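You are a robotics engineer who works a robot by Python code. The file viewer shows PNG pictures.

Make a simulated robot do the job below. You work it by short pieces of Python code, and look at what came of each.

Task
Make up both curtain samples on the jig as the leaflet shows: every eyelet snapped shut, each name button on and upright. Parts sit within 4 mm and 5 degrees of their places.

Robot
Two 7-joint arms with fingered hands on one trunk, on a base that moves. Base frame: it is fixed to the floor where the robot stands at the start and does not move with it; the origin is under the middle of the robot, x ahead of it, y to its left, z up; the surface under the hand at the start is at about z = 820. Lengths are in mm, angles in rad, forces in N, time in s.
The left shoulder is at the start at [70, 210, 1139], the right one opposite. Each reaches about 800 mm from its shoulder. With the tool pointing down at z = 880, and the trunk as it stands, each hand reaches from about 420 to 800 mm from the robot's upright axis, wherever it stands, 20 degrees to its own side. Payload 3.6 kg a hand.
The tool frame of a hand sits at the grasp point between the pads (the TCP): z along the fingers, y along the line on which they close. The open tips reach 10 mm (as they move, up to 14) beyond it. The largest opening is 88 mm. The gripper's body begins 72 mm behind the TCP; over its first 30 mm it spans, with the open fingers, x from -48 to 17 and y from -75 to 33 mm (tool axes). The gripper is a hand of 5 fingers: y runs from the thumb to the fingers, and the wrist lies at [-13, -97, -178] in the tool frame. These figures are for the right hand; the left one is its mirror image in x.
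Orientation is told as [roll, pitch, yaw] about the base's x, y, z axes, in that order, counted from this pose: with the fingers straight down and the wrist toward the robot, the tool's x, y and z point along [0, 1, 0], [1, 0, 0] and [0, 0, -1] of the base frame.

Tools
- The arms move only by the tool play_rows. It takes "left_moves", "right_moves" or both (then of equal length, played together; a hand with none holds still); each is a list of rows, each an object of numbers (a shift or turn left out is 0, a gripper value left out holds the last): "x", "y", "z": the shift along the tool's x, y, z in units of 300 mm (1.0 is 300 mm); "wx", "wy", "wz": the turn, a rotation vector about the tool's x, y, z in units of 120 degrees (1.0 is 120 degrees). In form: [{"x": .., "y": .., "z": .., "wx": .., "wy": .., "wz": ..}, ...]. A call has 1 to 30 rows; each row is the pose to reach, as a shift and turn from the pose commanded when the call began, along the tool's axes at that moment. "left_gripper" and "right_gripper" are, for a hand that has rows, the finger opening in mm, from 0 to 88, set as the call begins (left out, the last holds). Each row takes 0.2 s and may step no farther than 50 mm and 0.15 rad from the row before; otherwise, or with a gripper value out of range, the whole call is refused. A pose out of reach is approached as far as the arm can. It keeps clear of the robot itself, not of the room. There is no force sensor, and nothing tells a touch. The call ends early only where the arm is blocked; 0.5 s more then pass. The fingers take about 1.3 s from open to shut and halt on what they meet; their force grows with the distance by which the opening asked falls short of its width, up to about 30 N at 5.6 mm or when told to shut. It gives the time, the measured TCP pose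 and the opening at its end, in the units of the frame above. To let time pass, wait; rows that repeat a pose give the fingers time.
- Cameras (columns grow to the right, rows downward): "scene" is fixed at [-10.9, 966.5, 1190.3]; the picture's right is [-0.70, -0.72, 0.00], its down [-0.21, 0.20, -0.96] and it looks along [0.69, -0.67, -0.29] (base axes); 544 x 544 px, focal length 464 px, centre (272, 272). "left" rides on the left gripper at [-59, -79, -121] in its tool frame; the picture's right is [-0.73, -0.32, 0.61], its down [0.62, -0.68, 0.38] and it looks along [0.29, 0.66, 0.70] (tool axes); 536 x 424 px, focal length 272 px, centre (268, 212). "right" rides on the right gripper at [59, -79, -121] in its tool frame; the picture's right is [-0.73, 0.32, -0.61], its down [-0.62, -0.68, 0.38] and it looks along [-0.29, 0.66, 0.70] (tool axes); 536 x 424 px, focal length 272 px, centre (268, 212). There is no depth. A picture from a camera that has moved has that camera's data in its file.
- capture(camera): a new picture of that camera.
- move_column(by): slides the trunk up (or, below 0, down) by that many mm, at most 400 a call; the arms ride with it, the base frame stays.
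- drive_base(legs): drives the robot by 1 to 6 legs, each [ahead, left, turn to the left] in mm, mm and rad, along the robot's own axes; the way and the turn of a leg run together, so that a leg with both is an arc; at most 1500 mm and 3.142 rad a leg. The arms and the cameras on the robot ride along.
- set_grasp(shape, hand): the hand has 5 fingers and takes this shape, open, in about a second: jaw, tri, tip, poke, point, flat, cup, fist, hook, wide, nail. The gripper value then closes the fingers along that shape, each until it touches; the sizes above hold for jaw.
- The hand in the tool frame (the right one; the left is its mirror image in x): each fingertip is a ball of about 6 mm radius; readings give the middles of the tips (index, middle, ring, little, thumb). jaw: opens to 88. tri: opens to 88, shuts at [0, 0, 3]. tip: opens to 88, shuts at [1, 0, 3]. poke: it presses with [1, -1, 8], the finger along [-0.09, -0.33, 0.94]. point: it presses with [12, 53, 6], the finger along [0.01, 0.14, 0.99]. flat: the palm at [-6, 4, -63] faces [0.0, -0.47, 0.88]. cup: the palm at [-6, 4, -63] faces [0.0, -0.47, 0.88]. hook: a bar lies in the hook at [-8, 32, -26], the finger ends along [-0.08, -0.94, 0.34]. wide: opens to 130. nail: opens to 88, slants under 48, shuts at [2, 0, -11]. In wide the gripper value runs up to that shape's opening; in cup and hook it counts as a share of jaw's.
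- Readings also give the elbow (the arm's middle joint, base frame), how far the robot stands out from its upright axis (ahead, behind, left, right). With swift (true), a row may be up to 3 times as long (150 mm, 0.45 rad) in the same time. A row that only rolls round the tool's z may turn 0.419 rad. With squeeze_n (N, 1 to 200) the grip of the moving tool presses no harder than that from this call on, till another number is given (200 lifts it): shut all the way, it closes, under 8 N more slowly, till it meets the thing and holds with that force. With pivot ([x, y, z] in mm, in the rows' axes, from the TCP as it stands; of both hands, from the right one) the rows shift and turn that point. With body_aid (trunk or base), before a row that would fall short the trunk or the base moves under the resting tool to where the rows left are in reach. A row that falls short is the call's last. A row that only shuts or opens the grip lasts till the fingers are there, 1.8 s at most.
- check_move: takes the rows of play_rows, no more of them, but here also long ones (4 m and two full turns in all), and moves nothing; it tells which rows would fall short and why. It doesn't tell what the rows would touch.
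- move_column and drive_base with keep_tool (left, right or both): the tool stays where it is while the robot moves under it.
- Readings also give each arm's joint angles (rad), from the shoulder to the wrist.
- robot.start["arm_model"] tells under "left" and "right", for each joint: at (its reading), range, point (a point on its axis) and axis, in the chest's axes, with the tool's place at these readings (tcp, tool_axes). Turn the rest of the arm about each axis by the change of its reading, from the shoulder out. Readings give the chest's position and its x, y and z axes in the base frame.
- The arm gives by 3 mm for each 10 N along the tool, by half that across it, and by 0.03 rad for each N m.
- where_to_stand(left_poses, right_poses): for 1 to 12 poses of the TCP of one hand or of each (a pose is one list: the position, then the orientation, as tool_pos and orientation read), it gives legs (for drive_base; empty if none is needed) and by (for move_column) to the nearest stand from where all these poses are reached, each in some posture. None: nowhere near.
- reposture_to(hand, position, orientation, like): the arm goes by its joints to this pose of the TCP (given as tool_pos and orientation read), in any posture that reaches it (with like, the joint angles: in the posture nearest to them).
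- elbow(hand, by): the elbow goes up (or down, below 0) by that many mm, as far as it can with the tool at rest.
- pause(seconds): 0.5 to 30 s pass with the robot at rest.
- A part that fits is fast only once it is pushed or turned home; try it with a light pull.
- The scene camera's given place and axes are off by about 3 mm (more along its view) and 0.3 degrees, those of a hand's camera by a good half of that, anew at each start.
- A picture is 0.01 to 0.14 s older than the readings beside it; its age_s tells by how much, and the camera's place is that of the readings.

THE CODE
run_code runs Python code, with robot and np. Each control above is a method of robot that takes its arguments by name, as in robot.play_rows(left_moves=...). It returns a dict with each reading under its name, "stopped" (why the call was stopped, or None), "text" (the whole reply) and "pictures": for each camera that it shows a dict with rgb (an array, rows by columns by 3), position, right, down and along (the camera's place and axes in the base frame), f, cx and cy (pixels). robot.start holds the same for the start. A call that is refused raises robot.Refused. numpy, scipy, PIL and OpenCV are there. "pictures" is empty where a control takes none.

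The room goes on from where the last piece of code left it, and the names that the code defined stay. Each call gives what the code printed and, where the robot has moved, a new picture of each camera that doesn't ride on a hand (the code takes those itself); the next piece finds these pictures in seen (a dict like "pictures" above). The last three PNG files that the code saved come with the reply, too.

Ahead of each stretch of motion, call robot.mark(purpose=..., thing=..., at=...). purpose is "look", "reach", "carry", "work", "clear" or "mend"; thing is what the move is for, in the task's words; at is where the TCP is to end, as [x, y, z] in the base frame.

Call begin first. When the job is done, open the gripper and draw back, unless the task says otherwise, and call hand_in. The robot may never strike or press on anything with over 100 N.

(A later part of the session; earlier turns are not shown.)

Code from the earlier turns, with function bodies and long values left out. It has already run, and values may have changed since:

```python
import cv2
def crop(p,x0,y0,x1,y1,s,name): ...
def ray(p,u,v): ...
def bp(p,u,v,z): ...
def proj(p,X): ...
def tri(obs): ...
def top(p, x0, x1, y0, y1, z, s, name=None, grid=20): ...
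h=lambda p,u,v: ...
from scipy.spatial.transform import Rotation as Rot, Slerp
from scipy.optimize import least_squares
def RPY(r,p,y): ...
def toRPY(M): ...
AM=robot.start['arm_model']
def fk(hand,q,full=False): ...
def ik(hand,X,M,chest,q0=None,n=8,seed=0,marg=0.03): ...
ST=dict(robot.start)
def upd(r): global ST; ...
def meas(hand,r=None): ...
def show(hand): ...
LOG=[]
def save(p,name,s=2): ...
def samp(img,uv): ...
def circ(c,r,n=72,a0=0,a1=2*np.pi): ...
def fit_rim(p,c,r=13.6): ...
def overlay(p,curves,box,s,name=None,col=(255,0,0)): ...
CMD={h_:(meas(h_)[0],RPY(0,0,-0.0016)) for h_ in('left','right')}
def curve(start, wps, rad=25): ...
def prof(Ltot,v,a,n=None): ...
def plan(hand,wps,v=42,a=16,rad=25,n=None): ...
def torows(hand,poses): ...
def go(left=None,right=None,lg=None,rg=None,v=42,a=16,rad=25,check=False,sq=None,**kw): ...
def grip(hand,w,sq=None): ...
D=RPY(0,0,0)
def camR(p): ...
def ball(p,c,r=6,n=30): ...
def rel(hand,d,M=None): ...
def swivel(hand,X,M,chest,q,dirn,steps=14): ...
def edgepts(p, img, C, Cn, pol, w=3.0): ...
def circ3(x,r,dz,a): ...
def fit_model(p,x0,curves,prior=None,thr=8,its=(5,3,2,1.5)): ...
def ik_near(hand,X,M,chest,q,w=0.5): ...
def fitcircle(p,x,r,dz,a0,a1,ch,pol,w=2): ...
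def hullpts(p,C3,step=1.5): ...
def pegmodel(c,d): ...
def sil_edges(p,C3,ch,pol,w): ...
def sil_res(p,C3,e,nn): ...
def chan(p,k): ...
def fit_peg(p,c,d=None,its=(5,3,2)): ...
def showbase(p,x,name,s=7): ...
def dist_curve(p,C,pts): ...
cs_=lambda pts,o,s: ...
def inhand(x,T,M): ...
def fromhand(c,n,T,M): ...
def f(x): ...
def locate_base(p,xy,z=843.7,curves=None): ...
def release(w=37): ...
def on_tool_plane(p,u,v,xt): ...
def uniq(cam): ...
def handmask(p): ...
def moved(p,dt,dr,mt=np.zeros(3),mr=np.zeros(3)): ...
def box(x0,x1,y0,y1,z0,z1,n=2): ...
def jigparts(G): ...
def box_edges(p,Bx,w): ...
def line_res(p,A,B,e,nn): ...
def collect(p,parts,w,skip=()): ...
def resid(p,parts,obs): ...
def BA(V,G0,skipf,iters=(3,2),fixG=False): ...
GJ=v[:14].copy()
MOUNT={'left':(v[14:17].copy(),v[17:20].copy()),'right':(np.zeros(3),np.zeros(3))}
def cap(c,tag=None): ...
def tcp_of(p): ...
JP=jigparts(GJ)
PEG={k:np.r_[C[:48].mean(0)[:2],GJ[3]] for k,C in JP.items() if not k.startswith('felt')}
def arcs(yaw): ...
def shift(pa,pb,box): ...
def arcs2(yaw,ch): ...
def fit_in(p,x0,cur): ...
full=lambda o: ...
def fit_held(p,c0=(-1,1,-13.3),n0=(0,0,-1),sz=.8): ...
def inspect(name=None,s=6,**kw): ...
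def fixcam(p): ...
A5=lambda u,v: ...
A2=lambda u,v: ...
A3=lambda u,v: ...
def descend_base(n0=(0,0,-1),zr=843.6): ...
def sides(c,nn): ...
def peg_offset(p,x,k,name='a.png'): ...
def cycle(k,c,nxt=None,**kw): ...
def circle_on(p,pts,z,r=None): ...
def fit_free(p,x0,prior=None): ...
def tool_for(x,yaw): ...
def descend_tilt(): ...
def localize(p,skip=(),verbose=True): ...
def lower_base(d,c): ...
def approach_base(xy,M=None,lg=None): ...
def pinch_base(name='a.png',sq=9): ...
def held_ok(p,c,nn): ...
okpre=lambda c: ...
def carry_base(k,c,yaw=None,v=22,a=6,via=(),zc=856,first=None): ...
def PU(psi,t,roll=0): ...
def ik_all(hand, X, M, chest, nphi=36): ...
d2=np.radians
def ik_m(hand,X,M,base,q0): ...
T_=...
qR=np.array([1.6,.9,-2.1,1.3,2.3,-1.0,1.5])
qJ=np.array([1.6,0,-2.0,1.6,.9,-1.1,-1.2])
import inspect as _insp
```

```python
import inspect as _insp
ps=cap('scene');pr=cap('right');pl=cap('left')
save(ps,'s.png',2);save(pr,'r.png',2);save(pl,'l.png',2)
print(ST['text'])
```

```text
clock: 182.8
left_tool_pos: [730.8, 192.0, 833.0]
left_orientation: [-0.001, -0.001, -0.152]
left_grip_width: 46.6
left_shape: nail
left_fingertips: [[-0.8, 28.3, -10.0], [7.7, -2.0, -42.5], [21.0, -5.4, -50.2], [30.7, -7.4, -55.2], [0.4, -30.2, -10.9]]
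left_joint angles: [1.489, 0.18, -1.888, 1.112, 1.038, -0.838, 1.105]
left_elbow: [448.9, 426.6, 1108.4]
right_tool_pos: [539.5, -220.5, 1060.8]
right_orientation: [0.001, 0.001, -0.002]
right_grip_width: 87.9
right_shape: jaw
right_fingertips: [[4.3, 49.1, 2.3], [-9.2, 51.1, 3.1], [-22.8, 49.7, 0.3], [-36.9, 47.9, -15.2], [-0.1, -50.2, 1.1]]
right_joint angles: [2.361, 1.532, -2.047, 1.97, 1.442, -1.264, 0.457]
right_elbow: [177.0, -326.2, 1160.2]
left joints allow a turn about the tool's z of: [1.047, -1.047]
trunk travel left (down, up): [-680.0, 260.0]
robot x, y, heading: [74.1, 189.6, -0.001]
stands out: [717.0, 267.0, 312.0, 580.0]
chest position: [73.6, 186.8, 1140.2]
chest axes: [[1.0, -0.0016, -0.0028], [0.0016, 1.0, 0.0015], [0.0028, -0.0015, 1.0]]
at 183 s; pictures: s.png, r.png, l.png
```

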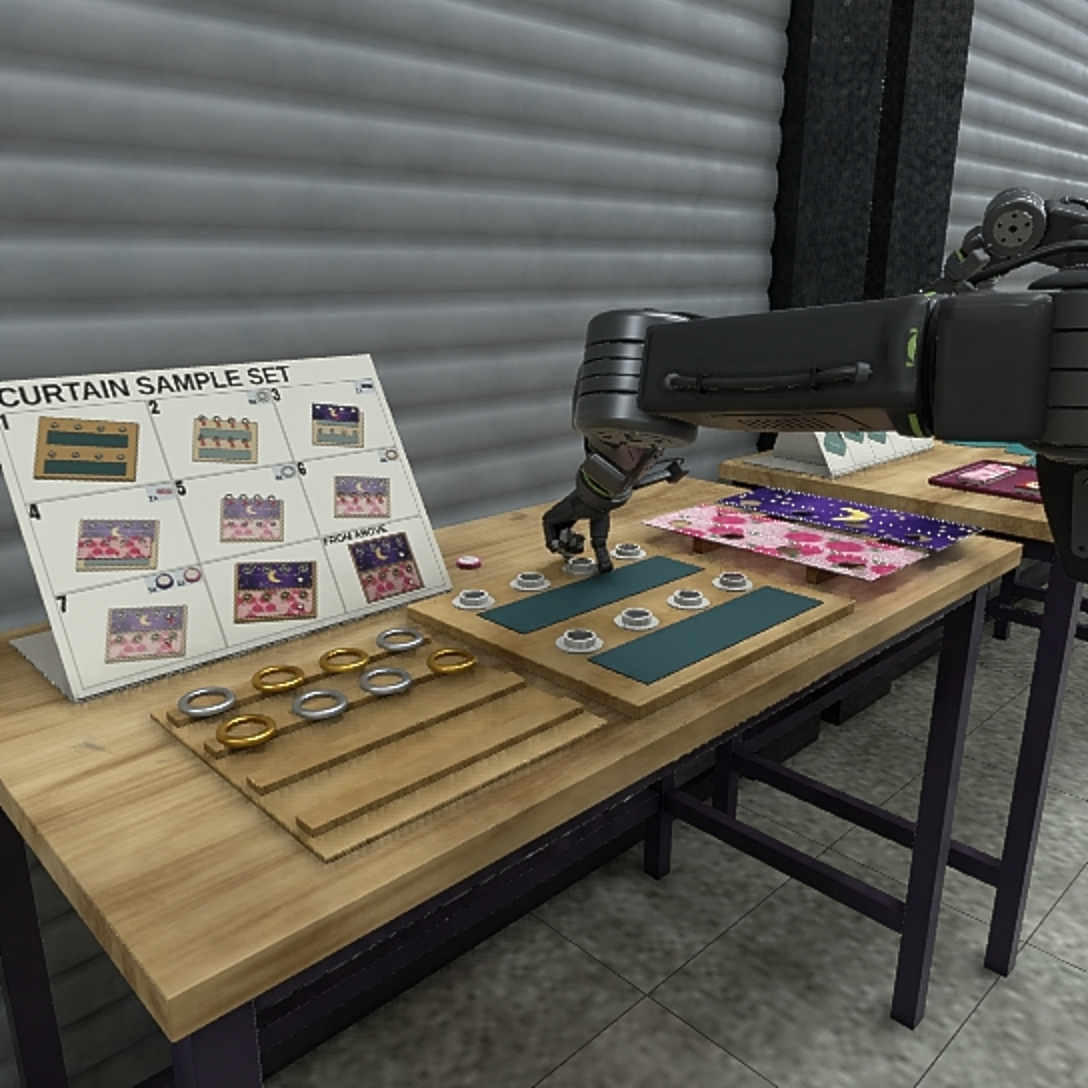

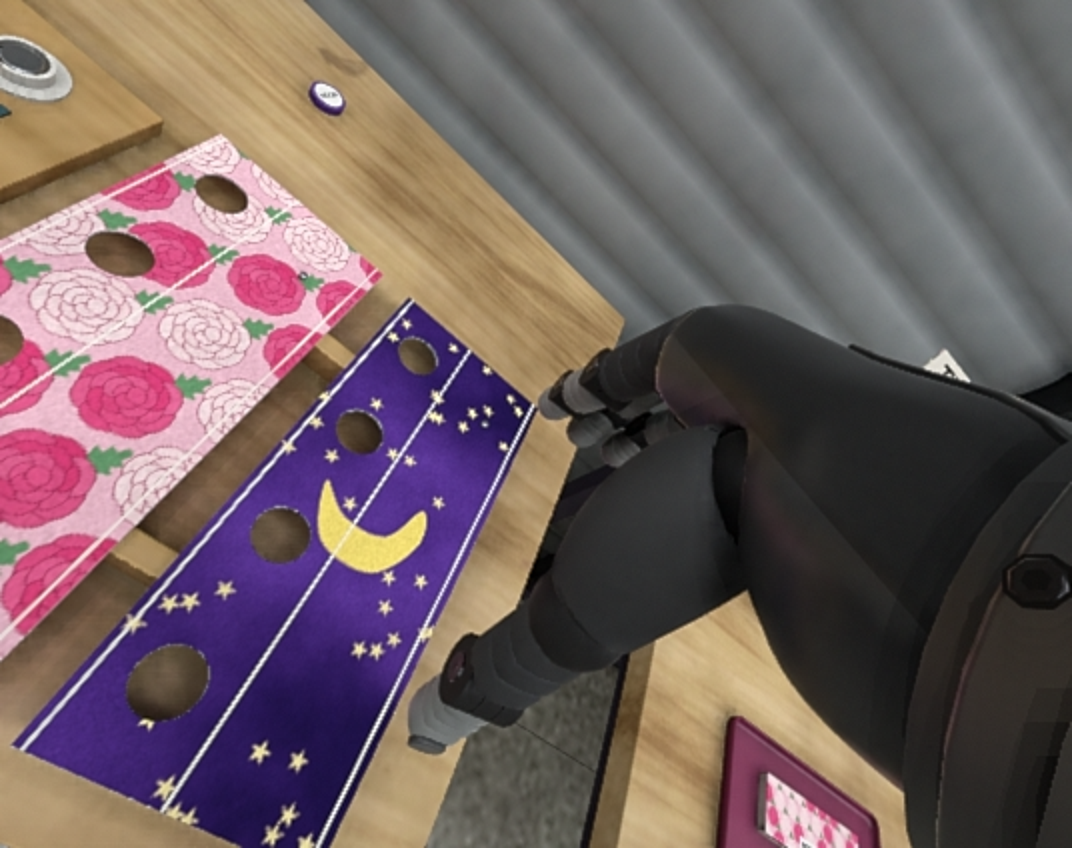

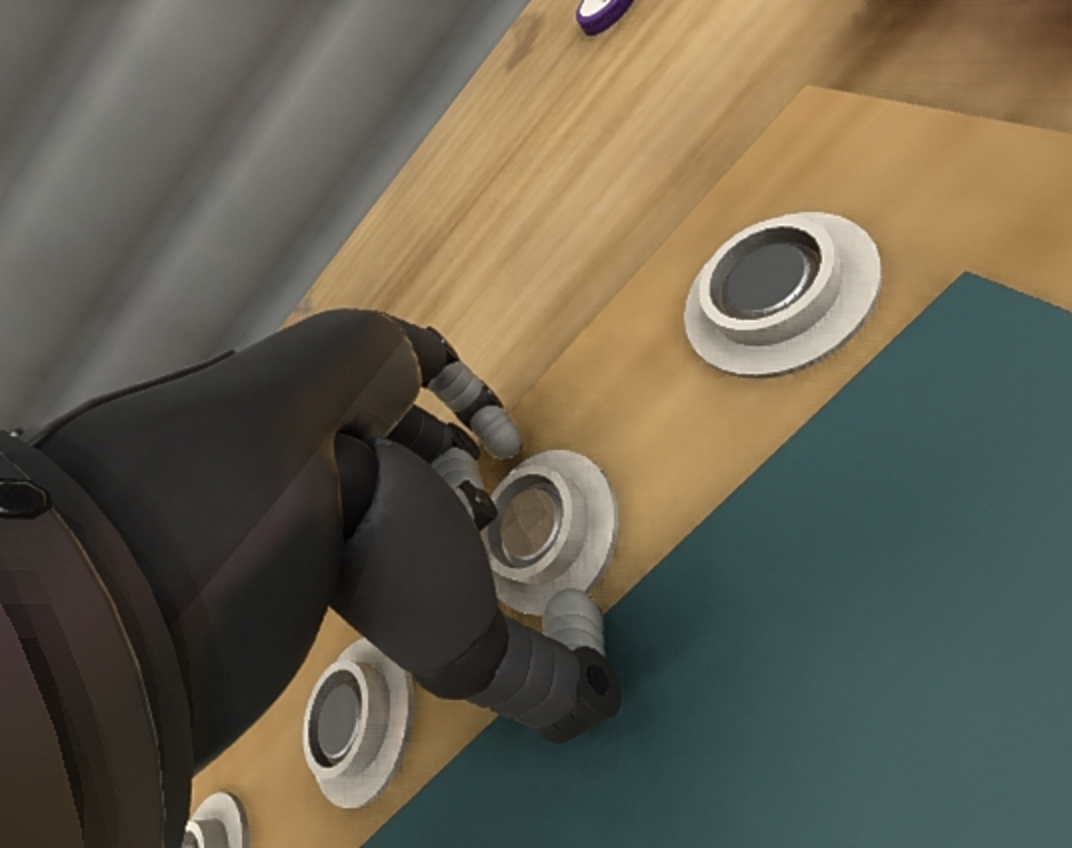

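```python
def vcam(hand,X,M):
    if hand=='left': c=[-59,-79,-121];r=[-.73,-.32,.61];d=[.62,-.68,.38];a=[.29,.66,.70]
    else: c=[59,-79,-121];r=[-.73,.32,-.61];d=[-.62,-.68,.38];a=[-.29,.66,.70]
    return dict(position=X+M@c,right=M@r,down=M@d,along=M@a,f=272,cx=268,cy=212)
hm=handmask(pl)
for X in [(640,490,920),(660,490,900),(690,490,900),(690,500,930)]:
  for yaw in (-1.0,-1.3,-1.5):
    q=vcam('left',np.array(X,float),RPY(0,0,yaw));o=''
    for k in ['B1','B2','B3','B4','F1','F2','F3','F4']:
        u=proj(q,np.r_[PEG[k][:2],845]);vis=0<u[0]<535 and 0<u[1]<423 and not hm[int(u[1]),int(u[0])]
        o+=' %s%s(%d,%d)'%(k,'+' if vis else '-',*u)
    mg,qq=ik_m('left',X,RPY(0,0,yaw),np.array([0,330,1140,0.]),np.array(ST['left_joint angles']))
    print(X,yaw,o,'mg %.2f'%mg,qq)
```

```text
(640, 490, 920) -1.0  B1+(263,173) B2+(271,115) B3+(278,67) B4+(284,27) F1+(422,124) F2+(412,50) F3-(405,-6) F4-(399,-50) mg 0.62 [ 1.678  0.605 -1.934  1.149  2.197 -0.795 -0.709]
(640, 490, 920) -1.3  B1-(237,204) B2+(233,152) B3+(231,112) B4+(228,81) F1+(369,126) F2+(343,74) F3+(324,36) F4+(310,8) mg 0.36 [ 1.677  0.496 -2.01   0.915  2.506 -1.005 -1.193]
(640, 490, 920) -1.5  B1-(223,227) B2-(213,179) B3+(205,144) B4+(199,116) F1+(339,134) F2+(306,94) F3+(284,65) F4+(267,44) mg 0.20 [ 1.622  0.403 -1.959  0.701  2.542 -1.219 -1.426]
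(660, 490, 900) -1.0  B1+(266,159) B2+(275,98) B3+(282,48) B4+(288,7) F1+(449,96) F2+(433,17) F3-(422,-40) F4-(414,-84) mg 0.56 [ 1.629  0.518 -1.957  0.976  2.301 -0.806 -0.832]
(660, 490, 900) -1.3  B1-(238,189) B2+(234,135) B3+(231,95) B4+(229,64) F1+(384,97) F2+(353,46) F3+(332,10) F4-(316,-16) mg 0.33 [ 1.583  0.387 -1.96   0.67   2.521 -1.085 -1.285]
(660, 490, 900) -1.5  B1-(223,210) B2-(212,162) B3+(203,127) B4+(197,100) F1+(348,106) F2+(312,68) F3+(287,42) F4+(269,23) mg -0.02 [ 1.502  0.172 -1.973  0.201  2.62  -1.399 -1.592]
(690, 490, 900) -1.0  B1+(290,151) B2+(297,87) B3+(302,36) B4-(306,-5) F1+(506,76) F2-(480,-5) F3-(461,-64) F4-(447,-108) mg 0.48 [ 1.561  0.37  -1.898  0.65   2.367 -0.934 -0.972]
(690, 490, 900) -1.3  B1+(260,175) B2+(252,122) B3+(247,82) B4+(243,51) F1+(423,73) F2+(383,23) F3-(356,-10) F4-(336,-35) mg -0.09 [ 1.502  0.166 -1.971  0.195  2.61  -1.254 -1.432]
(690, 490, 900) -1.5  B1-(243,194) B2+(228,147) B3+(217,113) B4+(209,87) F1+(378,81) F2+(335,46) F3+(305,23) F4+(284,6) mg -0.23 [ 1.51   0.162 -2.035  0.195  2.68  -1.325 -1.604]
(690, 500, 930) -1.0  B1+(306,159) B2+(311,98) B3+(314,50) B4+(317,9) F1+(503,97) F2+(480,20) F3-(463,-35) F4-(450,-79) mg 0.44 [ 1.617  0.399 -1.898  0.675  2.363 -0.978 -0.951]
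(690, 500, 930) -1.3  B1+(275,181) B2+(267,131) B3+(260,93) B4+(254,62) F1+(425,93) F2+(389,44) F3+(363,10) F4-(343,-15) mg -0.08 [ 1.554  0.182 -2.002  0.195  2.636 -1.306 -1.418]
(690, 500, 930) -1.5  B1-(258,199) B2+(242,155) B3+(231,122) B4+(221,97) F1+(383,99) F2+(342,64) F3+(314,40) F4+(293,22) mg -0.22 [ 1.546  0.184 -1.89   0.195  2.531 -1.385 -1.575]
at 183 s; pictures: none, as the robot has not moved
```

```python
d2r=np.radians
WL=[rel('left',[0,0,45]),(np.array([714,349,935.]),RPY(0,0,-1.0))]
WR=[(np.array([590,-135,960.]),PU(d2r(90),d2r(14)))]
r=go(left=WL,right=WR,check=True)
q=np.array(ST['right_joint angles']);ch=np.array(ST['chest position'])
for X,M in plan('right',WR):
    q,e=ik_near('right',X,M,ch,q);print(np.round(X),q,round(e,1))
print(AM['right']['range'])
```

```text
every row is in reach
left fingertips at the last pose, as now bent (base frame): [[729.0, 324.0, 945.0], [718.0, 355.0, 978.0], [729.0, 365.0, 985.0], [736.0, 372.0, 990.0], [698.0, 374.0, 946.0]]
right fingertips at the last pose, as now bent (base frame): [[594.0, -145.0, 913.0], [580.0, -144.0, 912.0], [566.0, -147.0, 912.0], [553.0, -162.0, 918.0], [589.0, -122.0, 1009.0]]
[ 541. -219. 1059.] [ 2.342  1.515 -2.05   1.964  1.443 -1.256  0.488] 0.0
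[ 543. -216. 1055.] [ 2.328  1.487 -2.055  1.938  1.469 -1.269  0.548] 0.0
[ 546. -210. 1048.] [ 2.304  1.443 -2.062  1.891  1.516 -1.285  0.639] 0.0
[ 549. -204. 1041.] [ 2.276  1.398 -2.07   1.838  1.575 -1.3    0.731] 0.0
[ 553. -198. 1034.] [ 2.245  1.357 -2.077  1.783  1.639 -1.312  0.815] 0.0
[ 556. -192. 1027.] [ 2.212  1.32  -2.082  1.726  1.707 -1.321  0.893] 0.0
[ 560. -186. 1020.] [ 2.176  1.286 -2.085  1.67   1.778 -1.328  0.965] 0.0
[ 563. -180. 1013.] [ 2.137  1.256 -2.086  1.615  1.851 -1.334  1.034] 0.0
[ 567. -175. 1007.] [ 2.095  1.23  -2.082  1.561  1.925 -1.339  1.1  ] 0.0
[ 570. -169. 1000.] [ 2.046  1.208 -2.072  1.511  1.998 -1.344  1.165] 0.0
[ 574. -163.  993.] [ 1.994  1.191 -2.056  1.463  2.069 -1.349  1.23 ] 0.0
[ 577. -157.  986.] [ 1.939  1.177 -2.036  1.421  2.14  -1.351  1.296] 0.0
[ 581. -151.  979.] [ 1.882  1.167 -2.014  1.384  2.209 -1.35   1.363] 0.0
[ 584. -145.  972.] [ 1.824  1.159 -1.989  1.353  2.277 -1.346  1.431] 0.0
[ 587. -139.  965.] [ 1.771  1.155 -1.965  1.331  2.339 -1.337  1.495] 0.0
[ 589. -136.  961.] [ 1.745  1.153 -1.959  1.32   2.38  -1.327  1.533] 0.0
[ 590. -135.  960.] [ 1.734  1.153 -1.955  1.317  2.393 -1.323  1.546] 0.0
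[[-1.15192, 2.96706], [-0.40143, 2.56563], [-2.56563, 2.56563], [0.03491, 2.51327], [-2.86234, 2.86234], [-1.41372, 1.41372], [-3.00197, 3.00197]]
at 183 s; pictures: scene
```

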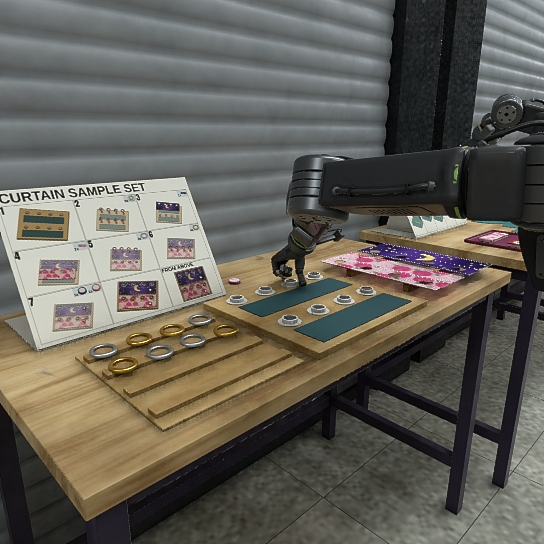

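```python
robot.mark(purpose='reach',thing='purple curtain panel',at=[619,-283,851])
upd(robot.set_grasp(shape='tri',hand='right'))
r=go(left=WL,right=WR,rg=15)
show('right');show('left')
pr=cap('right');pl=cap('left');save(pr,'r.png',2);save(pl,'l.png',2)
print(ST['right_fingertips'],ST['robot x, y, heading'])
```

```text
left n 17 at [713.6 349.7 935.2] err [-0.4  0.7  0.2] [-0.002 -0.001  0.   ] w 46.6 t 187.9
right n 17 at [ 589.  -135.5  959.7] err [-1.  -0.5 -0.3] [-0.002  0.003  0.   ] w 12.6 t 187.9
right [589.0, -135.5, 959.7] [-0.014, 1.324, -1.584] w 12.6 q [1.847, 1.134, -2.14, 1.318, 2.477, -1.281, 1.489] elb [291.5, -289.6, 1173.8] chest [73.3, 187.9, 1148.1] t 187.9
left [713.6, 349.7, 935.2] [0.0, -0.002, -1.0] w 46.6 q [1.501, 0.648, -1.557, 1.175, 1.871, -0.956, -0.588] elb [406.5, 560.0, 1130.0] chest [73.3, 187.9, 1148.1] t 187.9
[[6.8, 13.3, 4.3], [-7.0, 13.9, 3.1], [-21.0, -5.6, -46.0], [-29.8, -6.3, -51.6], [0.5, -14.3, 2.9]] [74.1, 189.6, -0.001]
at 188 s; pictures: scene, r.png, l.png
```

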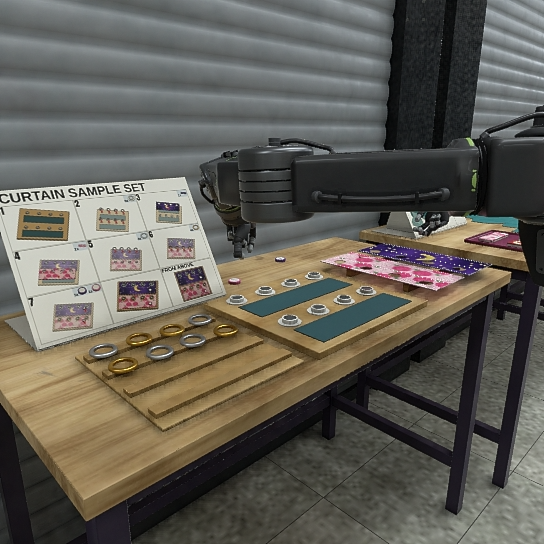

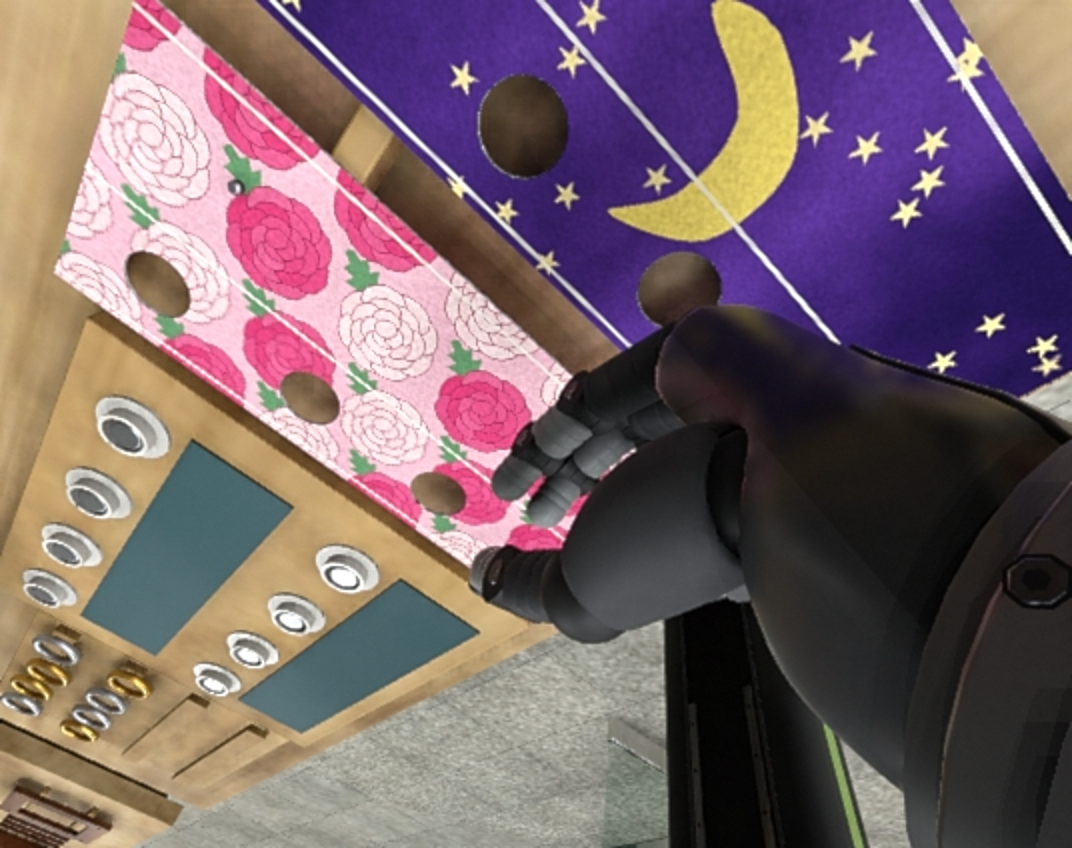

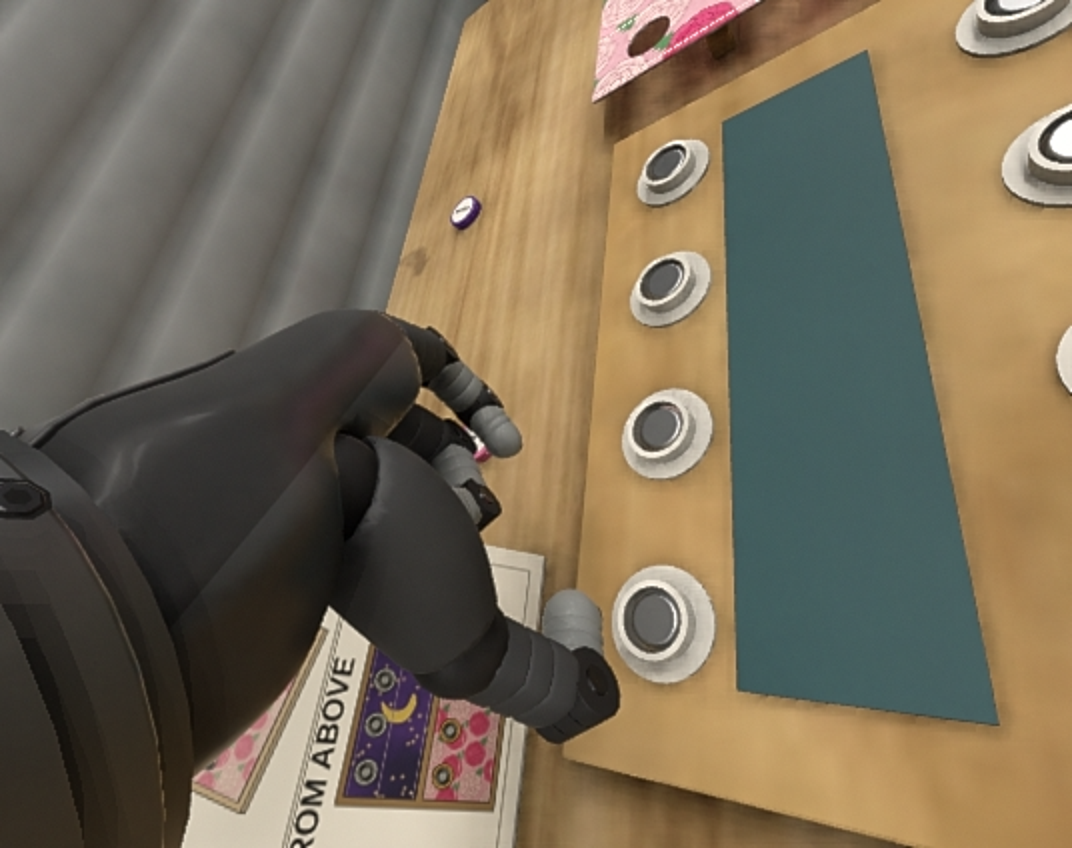

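```python
RP1=pr;LP1=pl
print(MOUNT,GJ,JP if not isinstance(JP,dict) else JP.keys())
print([ (i,p['cam'],p['tag']) for i,p in enumerate(LOG) if p['cam']=='right'])
q=localize(RP1)
a=np.radians(np.arange(0,360,10))
overlay(q,[circ3(np.r_[PEG[k][:2],845.7,0,0],15.4,0,a) for k in PEG],(0,180,260,380),4,'o.png')
crop(LP1,160,310,270,410,8,'c.png')
```

```text
{'left': (array([ 0.432, -0.615, -0.022]), array([-0.002, -0.003,  0.003])), 'right': (array([0., 0., 0.]), array([0., 0., 0.]))} [ 569.983  235.331    0.002  843.834    9.634   12.199    3.918  834.925  836.627   85.043  160.319 -103.612  -30.054  149.725] dict_keys(['F1', 'F2', 'F3', 'F4', 'feltF', 'B1', 'B2', 'B3', 'B4', 'feltB'])
[(1, 'right', None), (3, 'right', None), (34, 'right', None), (95, 'right', None), (96, 'right', None), (98, 'right', None)]
loc ['feltB', 'feltF'] 8 [ 0.618  0.121 -0.805  0.001 -0.003 -0.002] sd [0.434 0.425 0.48 ] TCP [ 589.723 -135.697  960.025]
at 188 s; pictures: o.png, c.png
```

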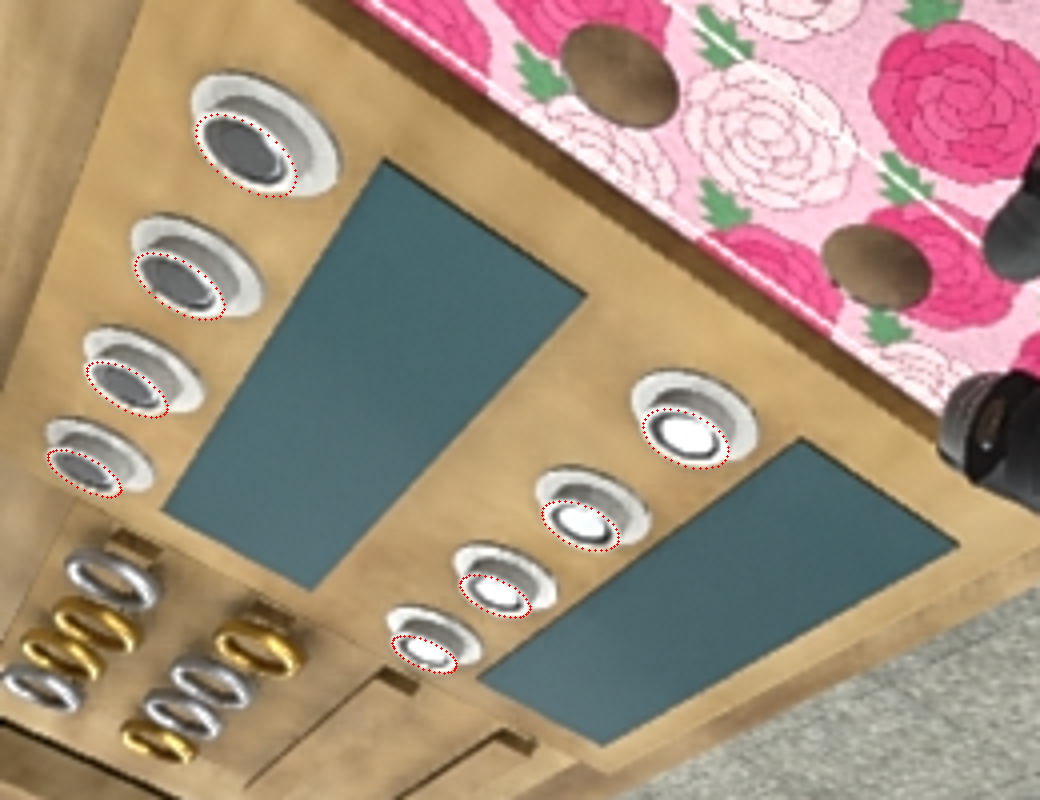

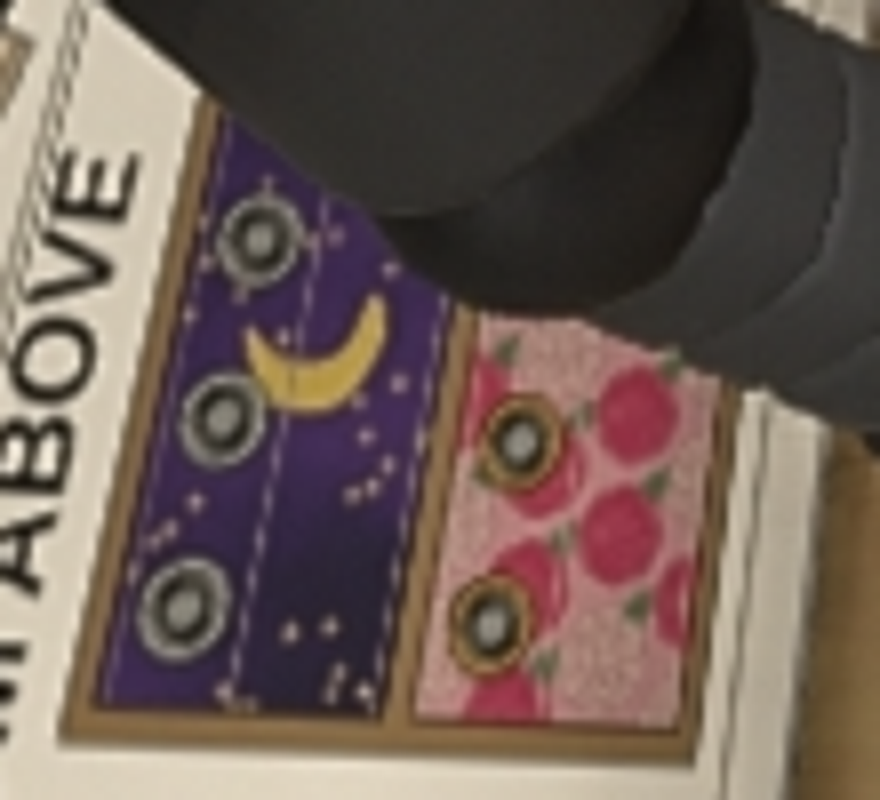

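```python
from scipy.ndimage import gaussian_filter1d, map_coordinates
PD=np.array([16.1,34.,111.,170.])  # hole r, top, hem, half length
def pmodel(pd):
    a=np.radians(np.arange(0,360,7.5));out={}
    for i,u in enumerate([127.5,42.5,-42.5,-127.5]):
        n=np.stack([np.cos(a),np.sin(a),0*a],1);out['h%d'%(i+1)]=(n*pd[0]+[0,u,0],np.stack([-np.sin(a),np.cos(a),0*a],1))
    t=np.linspace(-.97,.97,60);s=np.linspace(.04,.96,30)
    out['top']=(np.stack([0*t+pd[1],t*pd[3],0*t],1),np.tile([0,1.,0],(60,1)))
    out['hem']=(np.stack([0*t-pd[2],t*pd[3],0*t],1),np.tile([0,1.,0],(60,1)))
    out['L']=(np.stack([-pd[2]+s*(pd[1]+pd[2]),0*s+pd[3],0*s],1),np.tile([1.,0,0],(30,1)))
    out['R']=(np.stack([-pd[2]+s*(pd[1]+pd[2]),0*s-pd[3],0*s],1),np.tile([1.,0,0],(30,1)))
    return out
def pR(x): return Rot.from_euler('xyz',x[3:6]).as_matrix()
def pW(x,C): return C@pR(x).T+x[:3]
def pchan(p,kind):
    a=p['rgb'].astype(float);key='_pc'+kind
    if key not in p:
        # high on the panel: blue-minus-green (purple) / blue+red-2green (pink)
        s=a.sum(2)+40
        p[key]=(a[...,2]-a[...,1])/s*400 if kind=='purple' else (a[...,2]-a[...,1])/s*400+ (a[...,2])*.25
    return p[key]
def pedges(p,x,pd,kind,w,keys=None,mask=None,thr=6):
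    img=pchan(p,kind);H,W=img.shape;O=[]
    for k,(C,T) in pmodel(pd).items():
        if keys and k not in keys:continue
        Cw=pW(x,C);ok=((Cw-p['position'])@p['along'])>25
        u=proj(p,Cw);t=proj(p,pW(x,C+.1*T))-u;t/=np.linalg.norm(t,axis=1)[:,None];nn=np.stack([t[:,1],-t[:,0]],1)
        inw=np.cross([0,0,1.],T)*({'top':1,'hem':-1,'L':-1,'R':1}.get(k,-1))
        nn*=np.sign(((proj(p,pW(x,C+.2*inw))-u)*nn).sum(1))[:,None]
        ok&=(u[:,0]>w+2)&(u[:,0]<W-w-2)&(u[:,1]>w+2)&(u[:,1]<H-w-2)
        if p['cam']!='scene':
            m=handmask(p) if mask is None else mask
            ok[ok]=m[u[ok,1].astype(int),u[ok,0].astype(int)]==0
        if ok.sum()<3:continue
        s=np.arange(-w,w+.01,.1);P_=u[:,None]+s[None,:,None]*nn[:,None]
        g=gaussian_filter1d(samp(img,P_+.6*nn[:,None])-samp(img,P_-.6*nn[:,None]),3,axis=1,mode='nearest');j=g.argmax(1)
        ok&=(j>0)&(j<len(s)-1)&(g.max(1)>thr)
        O.append((k,np.where(ok)[0],(u+s[j][:,None]*nn)[ok],nn[ok]))
    return O
def pres(p,x,pd,O):
    m=pmodel(pd);return np.concatenate([((proj(p,pW(x,m[k][0][i]))-e)*nn).sum(1) for k,i,e,nn in O]+[np.zeros(0)])
def rob(r): return np.sign(r)*np.sqrt(np.log1p(r*r*2)/2)
def pfit(ps,x0,kind,ws=(6,3,2),fitpd=False,sd0=(20,20,20,.2,.2,.2),camsd=None,masks=None,keys=None):
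    x0=np.array(x0,float);z=np.r_[x0,PD,np.zeros(6*len(ps))];camsd=camsd or [(.7,.002)]*len(ps);masks=masks or [None]*len(ps)
    cams=lambda z:[moved(p,z[10+6*i:13+6*i],z[13+6*i:16+6*i]) for i,p in enumerate(ps)]
    for p in ps:
        pchan(p,kind)
    for w in ws:
        Os=[pedges(q,z[:6],z[6:10],kind,w,keys,m) for q,m in zip(cams(z),masks)]
        def f(z):
            r=[rob(pres(q,z[:6],z[6:10],O)/(.6 if w<4 else 1.5)) for q,O in zip(cams(z),Os)]
            return np.concatenate(r+[(z[:6]-x0)/sd0,(z[6:10]-PD)/(2 if fitpd else .01)]+[z[10+6*i:16+6*i]/np.repeat(c,3) for i,c in enumerate(camsd)])
        s=least_squares(f,z,x_scale='jac');z=s.x
    sd=np.sqrt(np.diag(np.linalg.inv(s.jac.T@s.jac)))
    print(kind,'pose',z[:6],'sd',sd[:6],'pd',z[6:10]);
    for q,O,i in zip(cams(z),Os,range(9)):print('  cam',z[10+6*i:16+6*i],{k:(len(i_),round(float(np.median(pres(q,z[:6],z[6:10],[(k,i_,e,nn)]))),1)) for k,i_,e,nn in O if len(i_)})
    return z[:6],z[6:10],cams(z)
def pshow(p,x,name,box=None,s=2,pd=None,extra=()):
    Cs=[pW(x,C) for C,T in pmodel(PD if pd is None else pd).values()]+list(extra);Cs=[C[((C-p['position'])@p['along'])>20] for C in Cs]
    return overlay(p,[C for C in Cs if len(C)],box or (0,0,p['rgb'].shape[1],p['rgb'].shape[0]),s,name,(0,255,0))
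RP1l=q
pics=[RP1l,LOG[96]];cs=[(.3,.001),(1.,.003)]
xpu,pd1,c1=pfit(pics,[619,-187,852,0,0,np.pi/2],'purple',fitpd=True,camsd=cs,sd0=(20,20,5,.01,.01,.1))
xpi,pd2,c2=pfit(pics,[619,-17,852,0,0,np.pi/2],'pink',fitpd=True,camsd=cs,sd0=(20,20,5,.01,.01,.1))
pshow(c1[0],xpu,'o.png',pd=pd1,extra=[pW(xpi,C) for C,T in pmodel(pd2).values()]);pshow(c1[1],xpu,'o2.png',pd=pd1,extra=[pW(xpi,C) for C,T in pmodel(pd2).values()]);
```

```text
purple pose [ 619.054 -187.317  850.657    0.006   -0.012    1.576] sd [0.368 0.376 0.455 0.002 0.005 0.002] pd [ 16.414  33.757 110.54  169.743]
  cam [ 0.041 -0.014  0.061  0.     0.    -0.   ] {'h2': (31, 0.2), 'h3': (48, 0.1), 'top': (31, -0.1), 'hem': (13, 0.4), 'L': (3, -0.3)}
  cam [-0.458  0.16  -0.619 -0.002  0.001  0.002] {'h1': (48, 0.0), 'h2': (48, -0.0), 'h3': (48, -0.1), 'h4': (48, -0.3), 'top': (60, 0.1), 'hem': (10, -0.5), 'L': (18, 0.1), 'R': (27, -0.2)}
pink pose [618.203 -17.015 849.788   0.002  -0.005   1.573] sd [0.427 0.506 0.534 0.002 0.004 0.002] pd [ 15.692  35.371 111.305 170.867]
  cam [ 0.059  0.048 -0.055 -0.    -0.    -0.   ] {'h2': (18, -0.1), 'h3': (48, -0.2), 'h4': (47, 0.2), 'top': (41, 0.1), 'hem': (36, 0.0), 'R': (25, -0.1)}
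  cam [-0.651 -0.532  0.705  0.002  0.003 -0.001] {'h2': (13, -0.2), 'h3': (48, 0.1), 'h4': (48, 0.3), 'top': (28, -0.1), 'hem': (56, -0.0), 'R': (30, 0.3)}
at 188 s; pictures: o.png, o2.png
```

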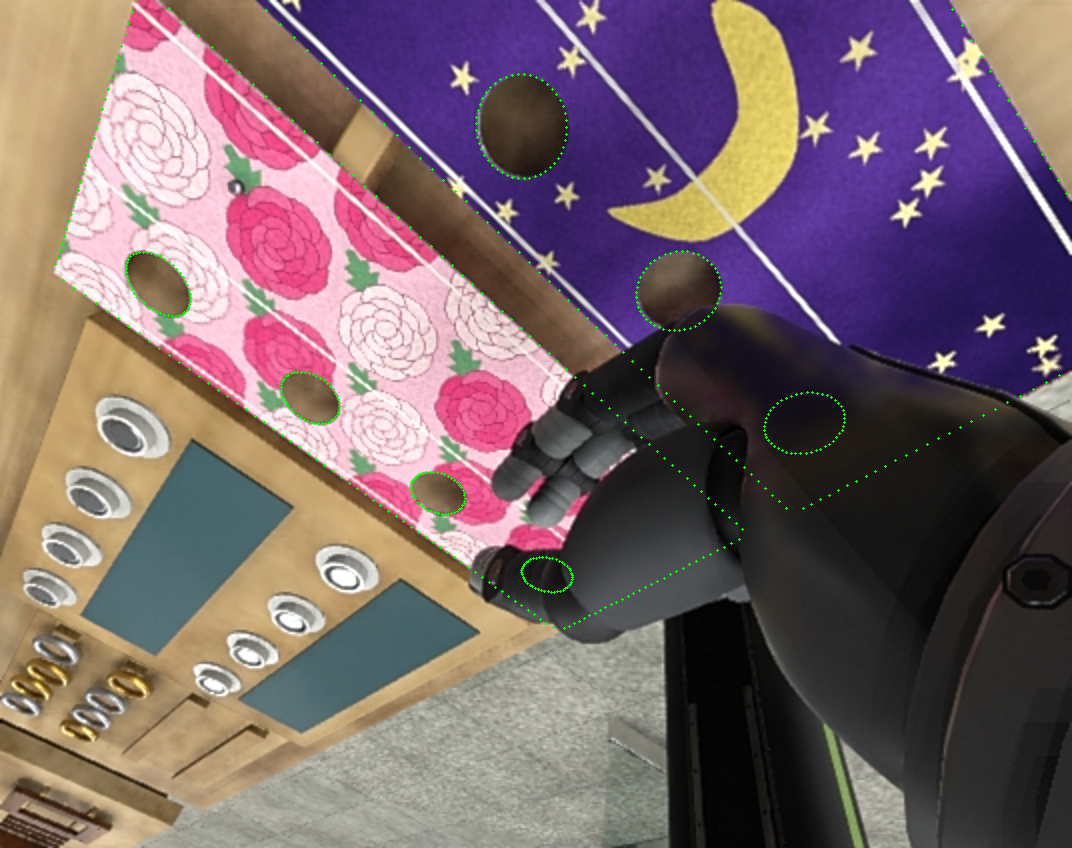

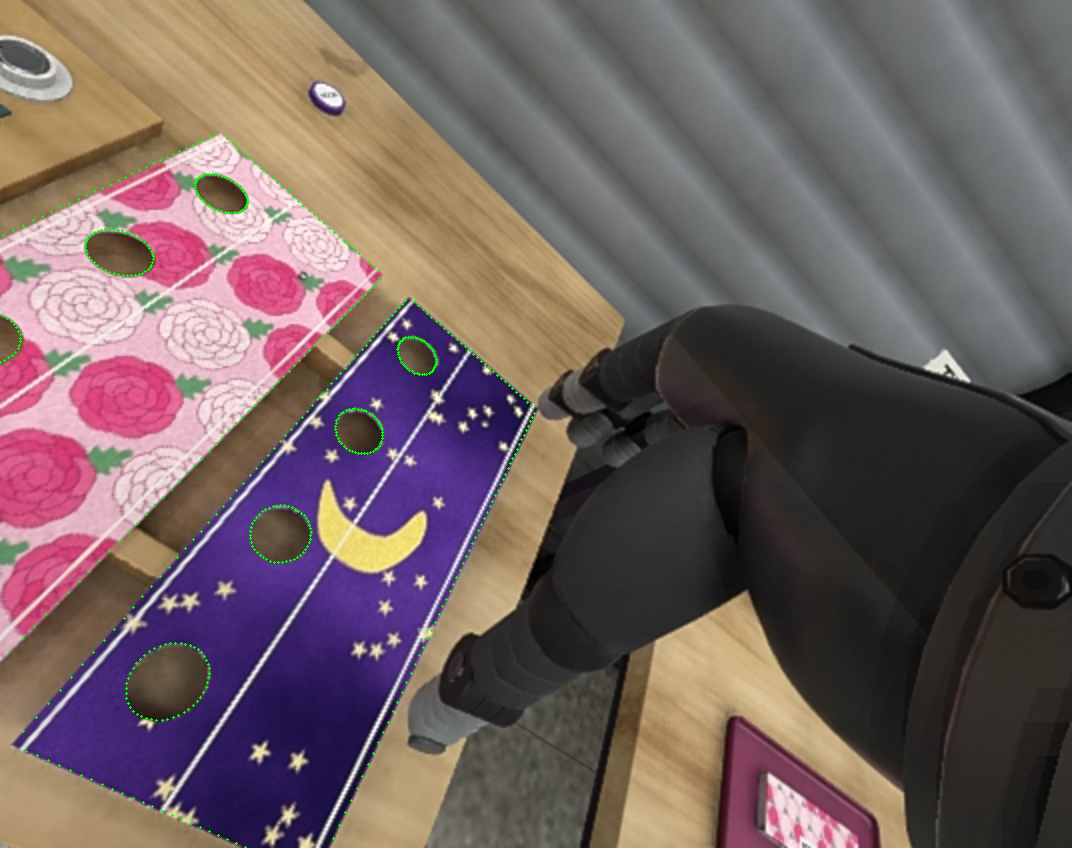

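```python
q0=np.array(ST['right_joint angles'])
for b in [(74,-30),(90,-30),(90,-60),(74,0),(110,-30),(90,20)]:
    print(b,[ (round(m,2),np.round(q,2)) for m,q in [ik_m('right',X,PU(d2r(90),d2r(t)),np.array([*b,1145,0.]),q0) for X,t in (((619,-320,850),14),((619,-283,900),6))]])
qj=np.array([1.6,.4,-2.1,1.6,.7,-1.0,-1.4])
for b in [(0,330),(30,330),(0,380),(40,380),(0,280)]:
    print(b,[ (round(m,2),np.round(q,2)) for m,q in [ik_m('right',X,PU(0,d2r(t)),np.array([*b,1145,0.]),qj) for X,t in (((636,235,900),6),((636,235,855),24),((600,235,860),24))]])
```

```text
(74, -30) [(np.float64(0.28), array([ 1.49,  0.94, -2.01,  1.1 ,  2.53, -1.13,  1.35])), (np.float64(0.27), array([ 1.52,  0.97, -1.94,  1.21,  2.59, -1.15,  1.41]))]
(90, -30) [(np.float64(0.31), array([ 1.55,  0.98, -2.1 ,  1.2 ,  2.56, -1.08,  1.34])), (np.float64(0.29), array([ 1.53,  1.03, -1.96,  1.3 ,  2.57, -1.11,  1.43]))]
(90, -60) [(np.float64(0.29), array([ 1.59,  0.95, -2.15,  1.28,  2.57, -1.  ,  1.4 ])), (np.float64(0.28), array([ 1.57,  1.  , -2.  ,  1.37,  2.58, -1.03,  1.48]))]
(74, 0) [(np.float64(0.21), array([ 1.48,  0.93, -2.04,  0.99,  2.58, -1.2 ,  1.26])), (np.float64(0.18), array([ 1.49,  0.98, -1.91,  1.12,  2.59, -1.23,  1.36]))]
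(110, -30) [(np.float64(0.37), array([ 1.55,  1.06, -2.08,  1.31,  2.5 , -1.05,  1.38])), (np.float64(0.31), array([ 1.56,  1.09, -1.99,  1.41,  2.56, -1.07,  1.44]))]
(90, 20) [(np.float64(0.2), array([ 1.49,  0.99, -2.05,  1.02,  2.57, -1.22,  1.24])), (np.float64(0.17), array([ 1.51,  1.04, -1.94,  1.15,  2.6 , -1.24,  1.33]))]
(0, 330) [(np.float64(0.4), array([ 1.63,  0.43, -2.07,  1.69,  0.63, -1.02, -1.41])), (np.float64(0.49), array([ 1.62,  0.36, -2.07,  1.48,  1.11, -0.92, -1.76])), (np.float64(0.42), array([ 1.64,  0.42, -2.07,  1.66,  1.03, -0.99, -1.64]))]
(30, 330) [(np.float64(0.33), array([ 1.65,  0.46, -2.1 ,  1.81,  0.59, -1.09, -1.33])), (np.float64(0.44), array([ 1.63,  0.41, -2.07,  1.62,  1.03, -0.97, -1.65])), (np.float64(0.35), array([ 1.62,  0.47, -2.04,  1.79,  0.95, -1.06, -1.56]))]
(0, 380) [(np.float64(0.46), array([ 1.65,  0.57, -2.1 ,  1.74,  0.59, -0.96, -1.45])), (np.float64(0.48), array([ 1.63,  0.5 , -2.09,  1.54,  1.09, -0.89, -1.82])), (np.float64(0.46), array([ 1.65,  0.56, -2.09,  1.72,  1.01, -0.95, -1.7 ]))]
(40, 380) [(np.float64(0.37), array([ 1.69,  0.61, -2.15,  1.91,  0.53, -1.04, -1.34])), (np.float64(0.46), array([ 1.64,  0.57, -2.09,  1.73,  0.98, -0.95, -1.69])), (np.float64(0.39), array([ 1.66,  0.62, -2.1 ,  1.89,  0.92, -1.02, -1.59]))]
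(0, 280) [(np.float64(0.29), array([ 1.53,  0.33, -1.93,  1.6 ,  0.62, -1.12, -1.47])), (np.float64(0.4), array([ 1.54,  0.25, -1.96,  1.39,  1.08, -1.02, -1.76])), (np.float64(0.34), array([ 1.57,  0.31, -1.97,  1.57,  1.02, -1.08, -1.63]))]
at 188 s; pictures: none, as the robot has not moved
```

```python
def drive(ahead,left,turn=0.,**kw):
    b0=np.array(ST['robot x, y, heading']);r=upd(robot.drive_base(legs=[[ahead,left,turn]],**kw));b1=np.array(r['robot x, y, heading'])
    Q=Rot.from_rotvec([0,0,b1[2]-b0[2]]).as_matrix()
    for h in('left','right'):
        X,M=CMD[h];X2=Q@(X-[b0[0],b0[1],0])+[b1[0],b1[1],0];M2=Q@M;Xm,Mm=meas(h)
        if kw.get('keep_tool') in(h,'both'):X2,M2=X,M
        dr=Rot.from_matrix(Mm@M2.T).as_rotvec();print(h,'pred',X2,'meas',Xm,'dr',dr)
        CMD[h]=(X2+.6*(Xm-X2)*[1,1,0],Rot.from_rotvec([0,0,.6*dr[2]]).as_matrix()@M2)
    print('base',b1,'t',r['clock']);return r
robot.mark(purpose='reach',thing='purple curtain panel',at=[619,-283,851])
r=drive(16,-228)
pr=cap('right');save(pr,'r.png',2);RP2=pr
```

```text
left pred [724.259 115.86  935.   ] meas [730.  120.6 935.1] dr [-0.002 -0.001  0.001]
right pred [ 599.775 -368.016  960.   ] meas [ 604.4 -365.4  961.2] dr [-0.001  0.003  0.   ]
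base [ 84.2   -42.9    -0.002] t 190.4
at 190 s; pictures: scene, r.png
```

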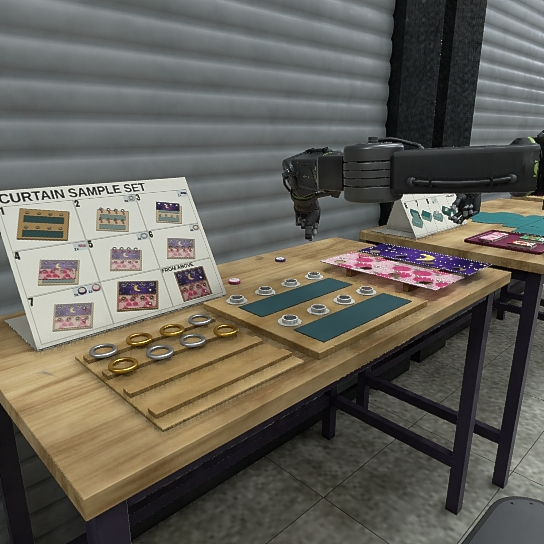

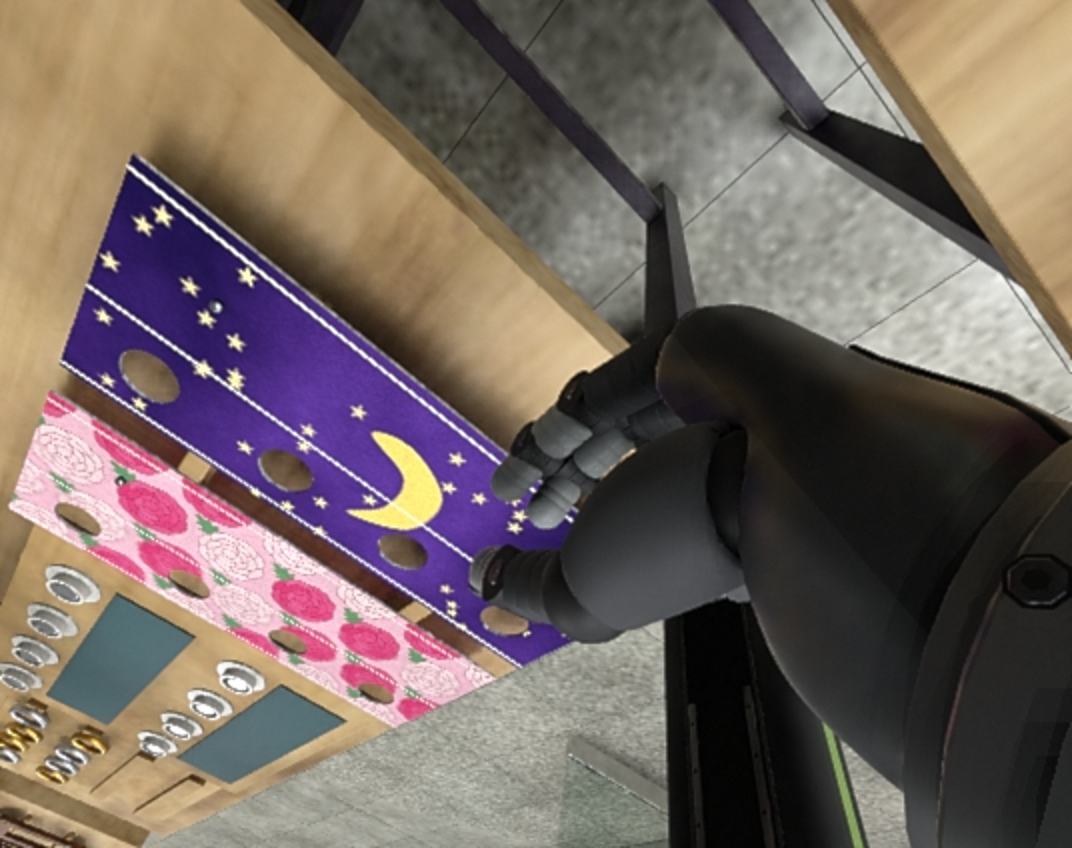

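```python
print(ST['chest position'],tcp_of(RP2)[0],meas('right')[0])
pl=cap('left');print(tcp_of(pl)[0],meas('left')[0])
CMD['right']=(np.r_[((tcp_of(RP2)[0]+meas('right')[0])/2)[:2]+[.3,.1],960.],CMD['right'][1])
CMD['left']=(np.r_[((tcp_of(pl)[0]+meas('left')[0])/2)[:2],935.],CMD['left'][1])
def drive(ahead,left,turn=0.,**kw):
    pre={h:(tcp_of(cap(h))[0]+meas(h)[0])/2 for h in('left','right')};h0=ST['robot x, y, heading'][2];Mp={h:meas(h)[1] for h in pre}
    r=upd(robot.drive_base(legs=[[ahead,left,turn]],**kw))
    post={h:(tcp_of(cap(h))[0]+meas(h)[0])/2 for h in pre}
    dy=np.mean([Rot.from_matrix(meas(h)[1]@Mp[h].T).as_rotvec()[2] for h in pre if kw.get('keep_tool') not in(h,'both')] or [0])
    Q=Rot.from_rotvec([0,0,dy]).as_matrix()
    for h in pre:
        X,M=CMD[h];CMD[h]=(np.r_[(post[h]+.5*Q@(X-pre[h]))[:2],X[2]],(M if kw.get('keep_tool') in(h,'both') else Q@M));print(h,'cmd',CMD[h][0],'meas',post[h])
    print('chest',r['chest position'],'dyaw',dy,'t',r['clock']);return r
RP2l=localize(RP2)
xpu,pd1,c1=pfit([RP1l,LOG[96],RP2l],xpu,'purple',fitpd=True,camsd=cs+[(.5,.001)],sd0=(20,20,5,.004,.004,.1))
xpi,pd2,c2=pfit([RP1l,LOG[96],RP2l],xpi,'pink',fitpd=True,camsd=cs+[(.5,.001)],sd0=(20,20,5,.004,.004,.1))
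pshow(c1[2],xpu,'o.png',(0,60,320,380),3,pd=pd1);print(CMD)
```

```text
[89.7, -41.0, 1148.1] [ 605.016 -364.022  961.333] [ 604.4 -365.4  961.2]
[729.144 119.628 936.442] [730.  120.6 935.1]
loc ['feltB', 'feltF'] 7 [ 0.009 -1.069 -0.871 -0.    -0.002 -0.003] sd [0.588 0.613 0.582] TCP [ 605.517 -364.942  960.325]
purple pose [ 619.165 -187.163  850.737    0.007   -0.012    1.578] sd [0.314 0.332 0.374 0.002 0.002 0.001] pd [ 16.398  33.845 110.102 169.595]
  cam [ 0.084  0.138  0.065  0.001 -0.     0.   ] {'h2': (31, 0.1), 'h3': (48, 0.0), 'top': (31, -0.2), 'hem': (11, 0.3), 'L': (3, -0.3)}
  cam [-0.344 -0.015 -0.822 -0.002  0.001  0.004] {'h1': (48, -0.0), 'h2': (48, -0.0), 'h3': (48, -0.2), 'h4': (48, -0.3), 'top': (60, 0.1), 'hem': (10, -0.4), 'L': (18, 0.1), 'R': (26, -0.2)}
  cam [-0.147 -0.38   0.025 -0.     0.    -0.   ] {'h2': (48, 0.4), 'h3': (48, 0.2), 'h4': (48, -0.5), 'top': (45, 0.3), 'hem': (33, 0.0), 'R': (29, -0.1)}
pink pose [618.215 -17.393 849.908   0.001  -0.005   1.573] sd [0.365 0.428 0.423 0.001 0.002 0.002] pd [ 15.611  35.33  111.222 170.762]
  cam [ 0.07  -0.12  -0.034 -0.001 -0.001  0.   ] {'h2': (18, -0.2), 'h3': (48, -0.3), 'h4': (47, 0.1), 'top': (41, 0.1), 'hem': (36, -0.1), 'R': (25, -0.1)}
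  cam [-0.665 -0.665  0.774  0.002  0.002 -0.   ] {'h2': (13, -0.3), 'h3': (48, 0.1), 'h4': (48, 0.2), 'top': (28, -0.1), 'hem': (56, -0.0), 'R': (30, 0.3)}
  cam [-0.028  0.499 -0.101  0.     0.    -0.   ] {'h1': (44, 0.2), 'h2': (48, 0.2), 'h3': (48, 0.2), 'h4': (48, 0.4), 'top': (58, -0.0), 'hem': (48, 0.2), 'R': (27, -0.0)}
{'left': (array([729.572, 120.114, 935.   ]), array([[ 0.842,  0.54 ,  0.   ],
       [ 0.54 , -0.842,  0.   ],
       [ 0.   ,  0.   , -1.   ]])), 'right': (array([ 605.008, -364.611,  960.   ]), array([[ 1.   , -0.   ,  0.001],
       [-0.001, -0.242,  0.97 ],
       [-0.   , -0.97 , -0.242]]))}
at 190 s; pictures: o.png
```

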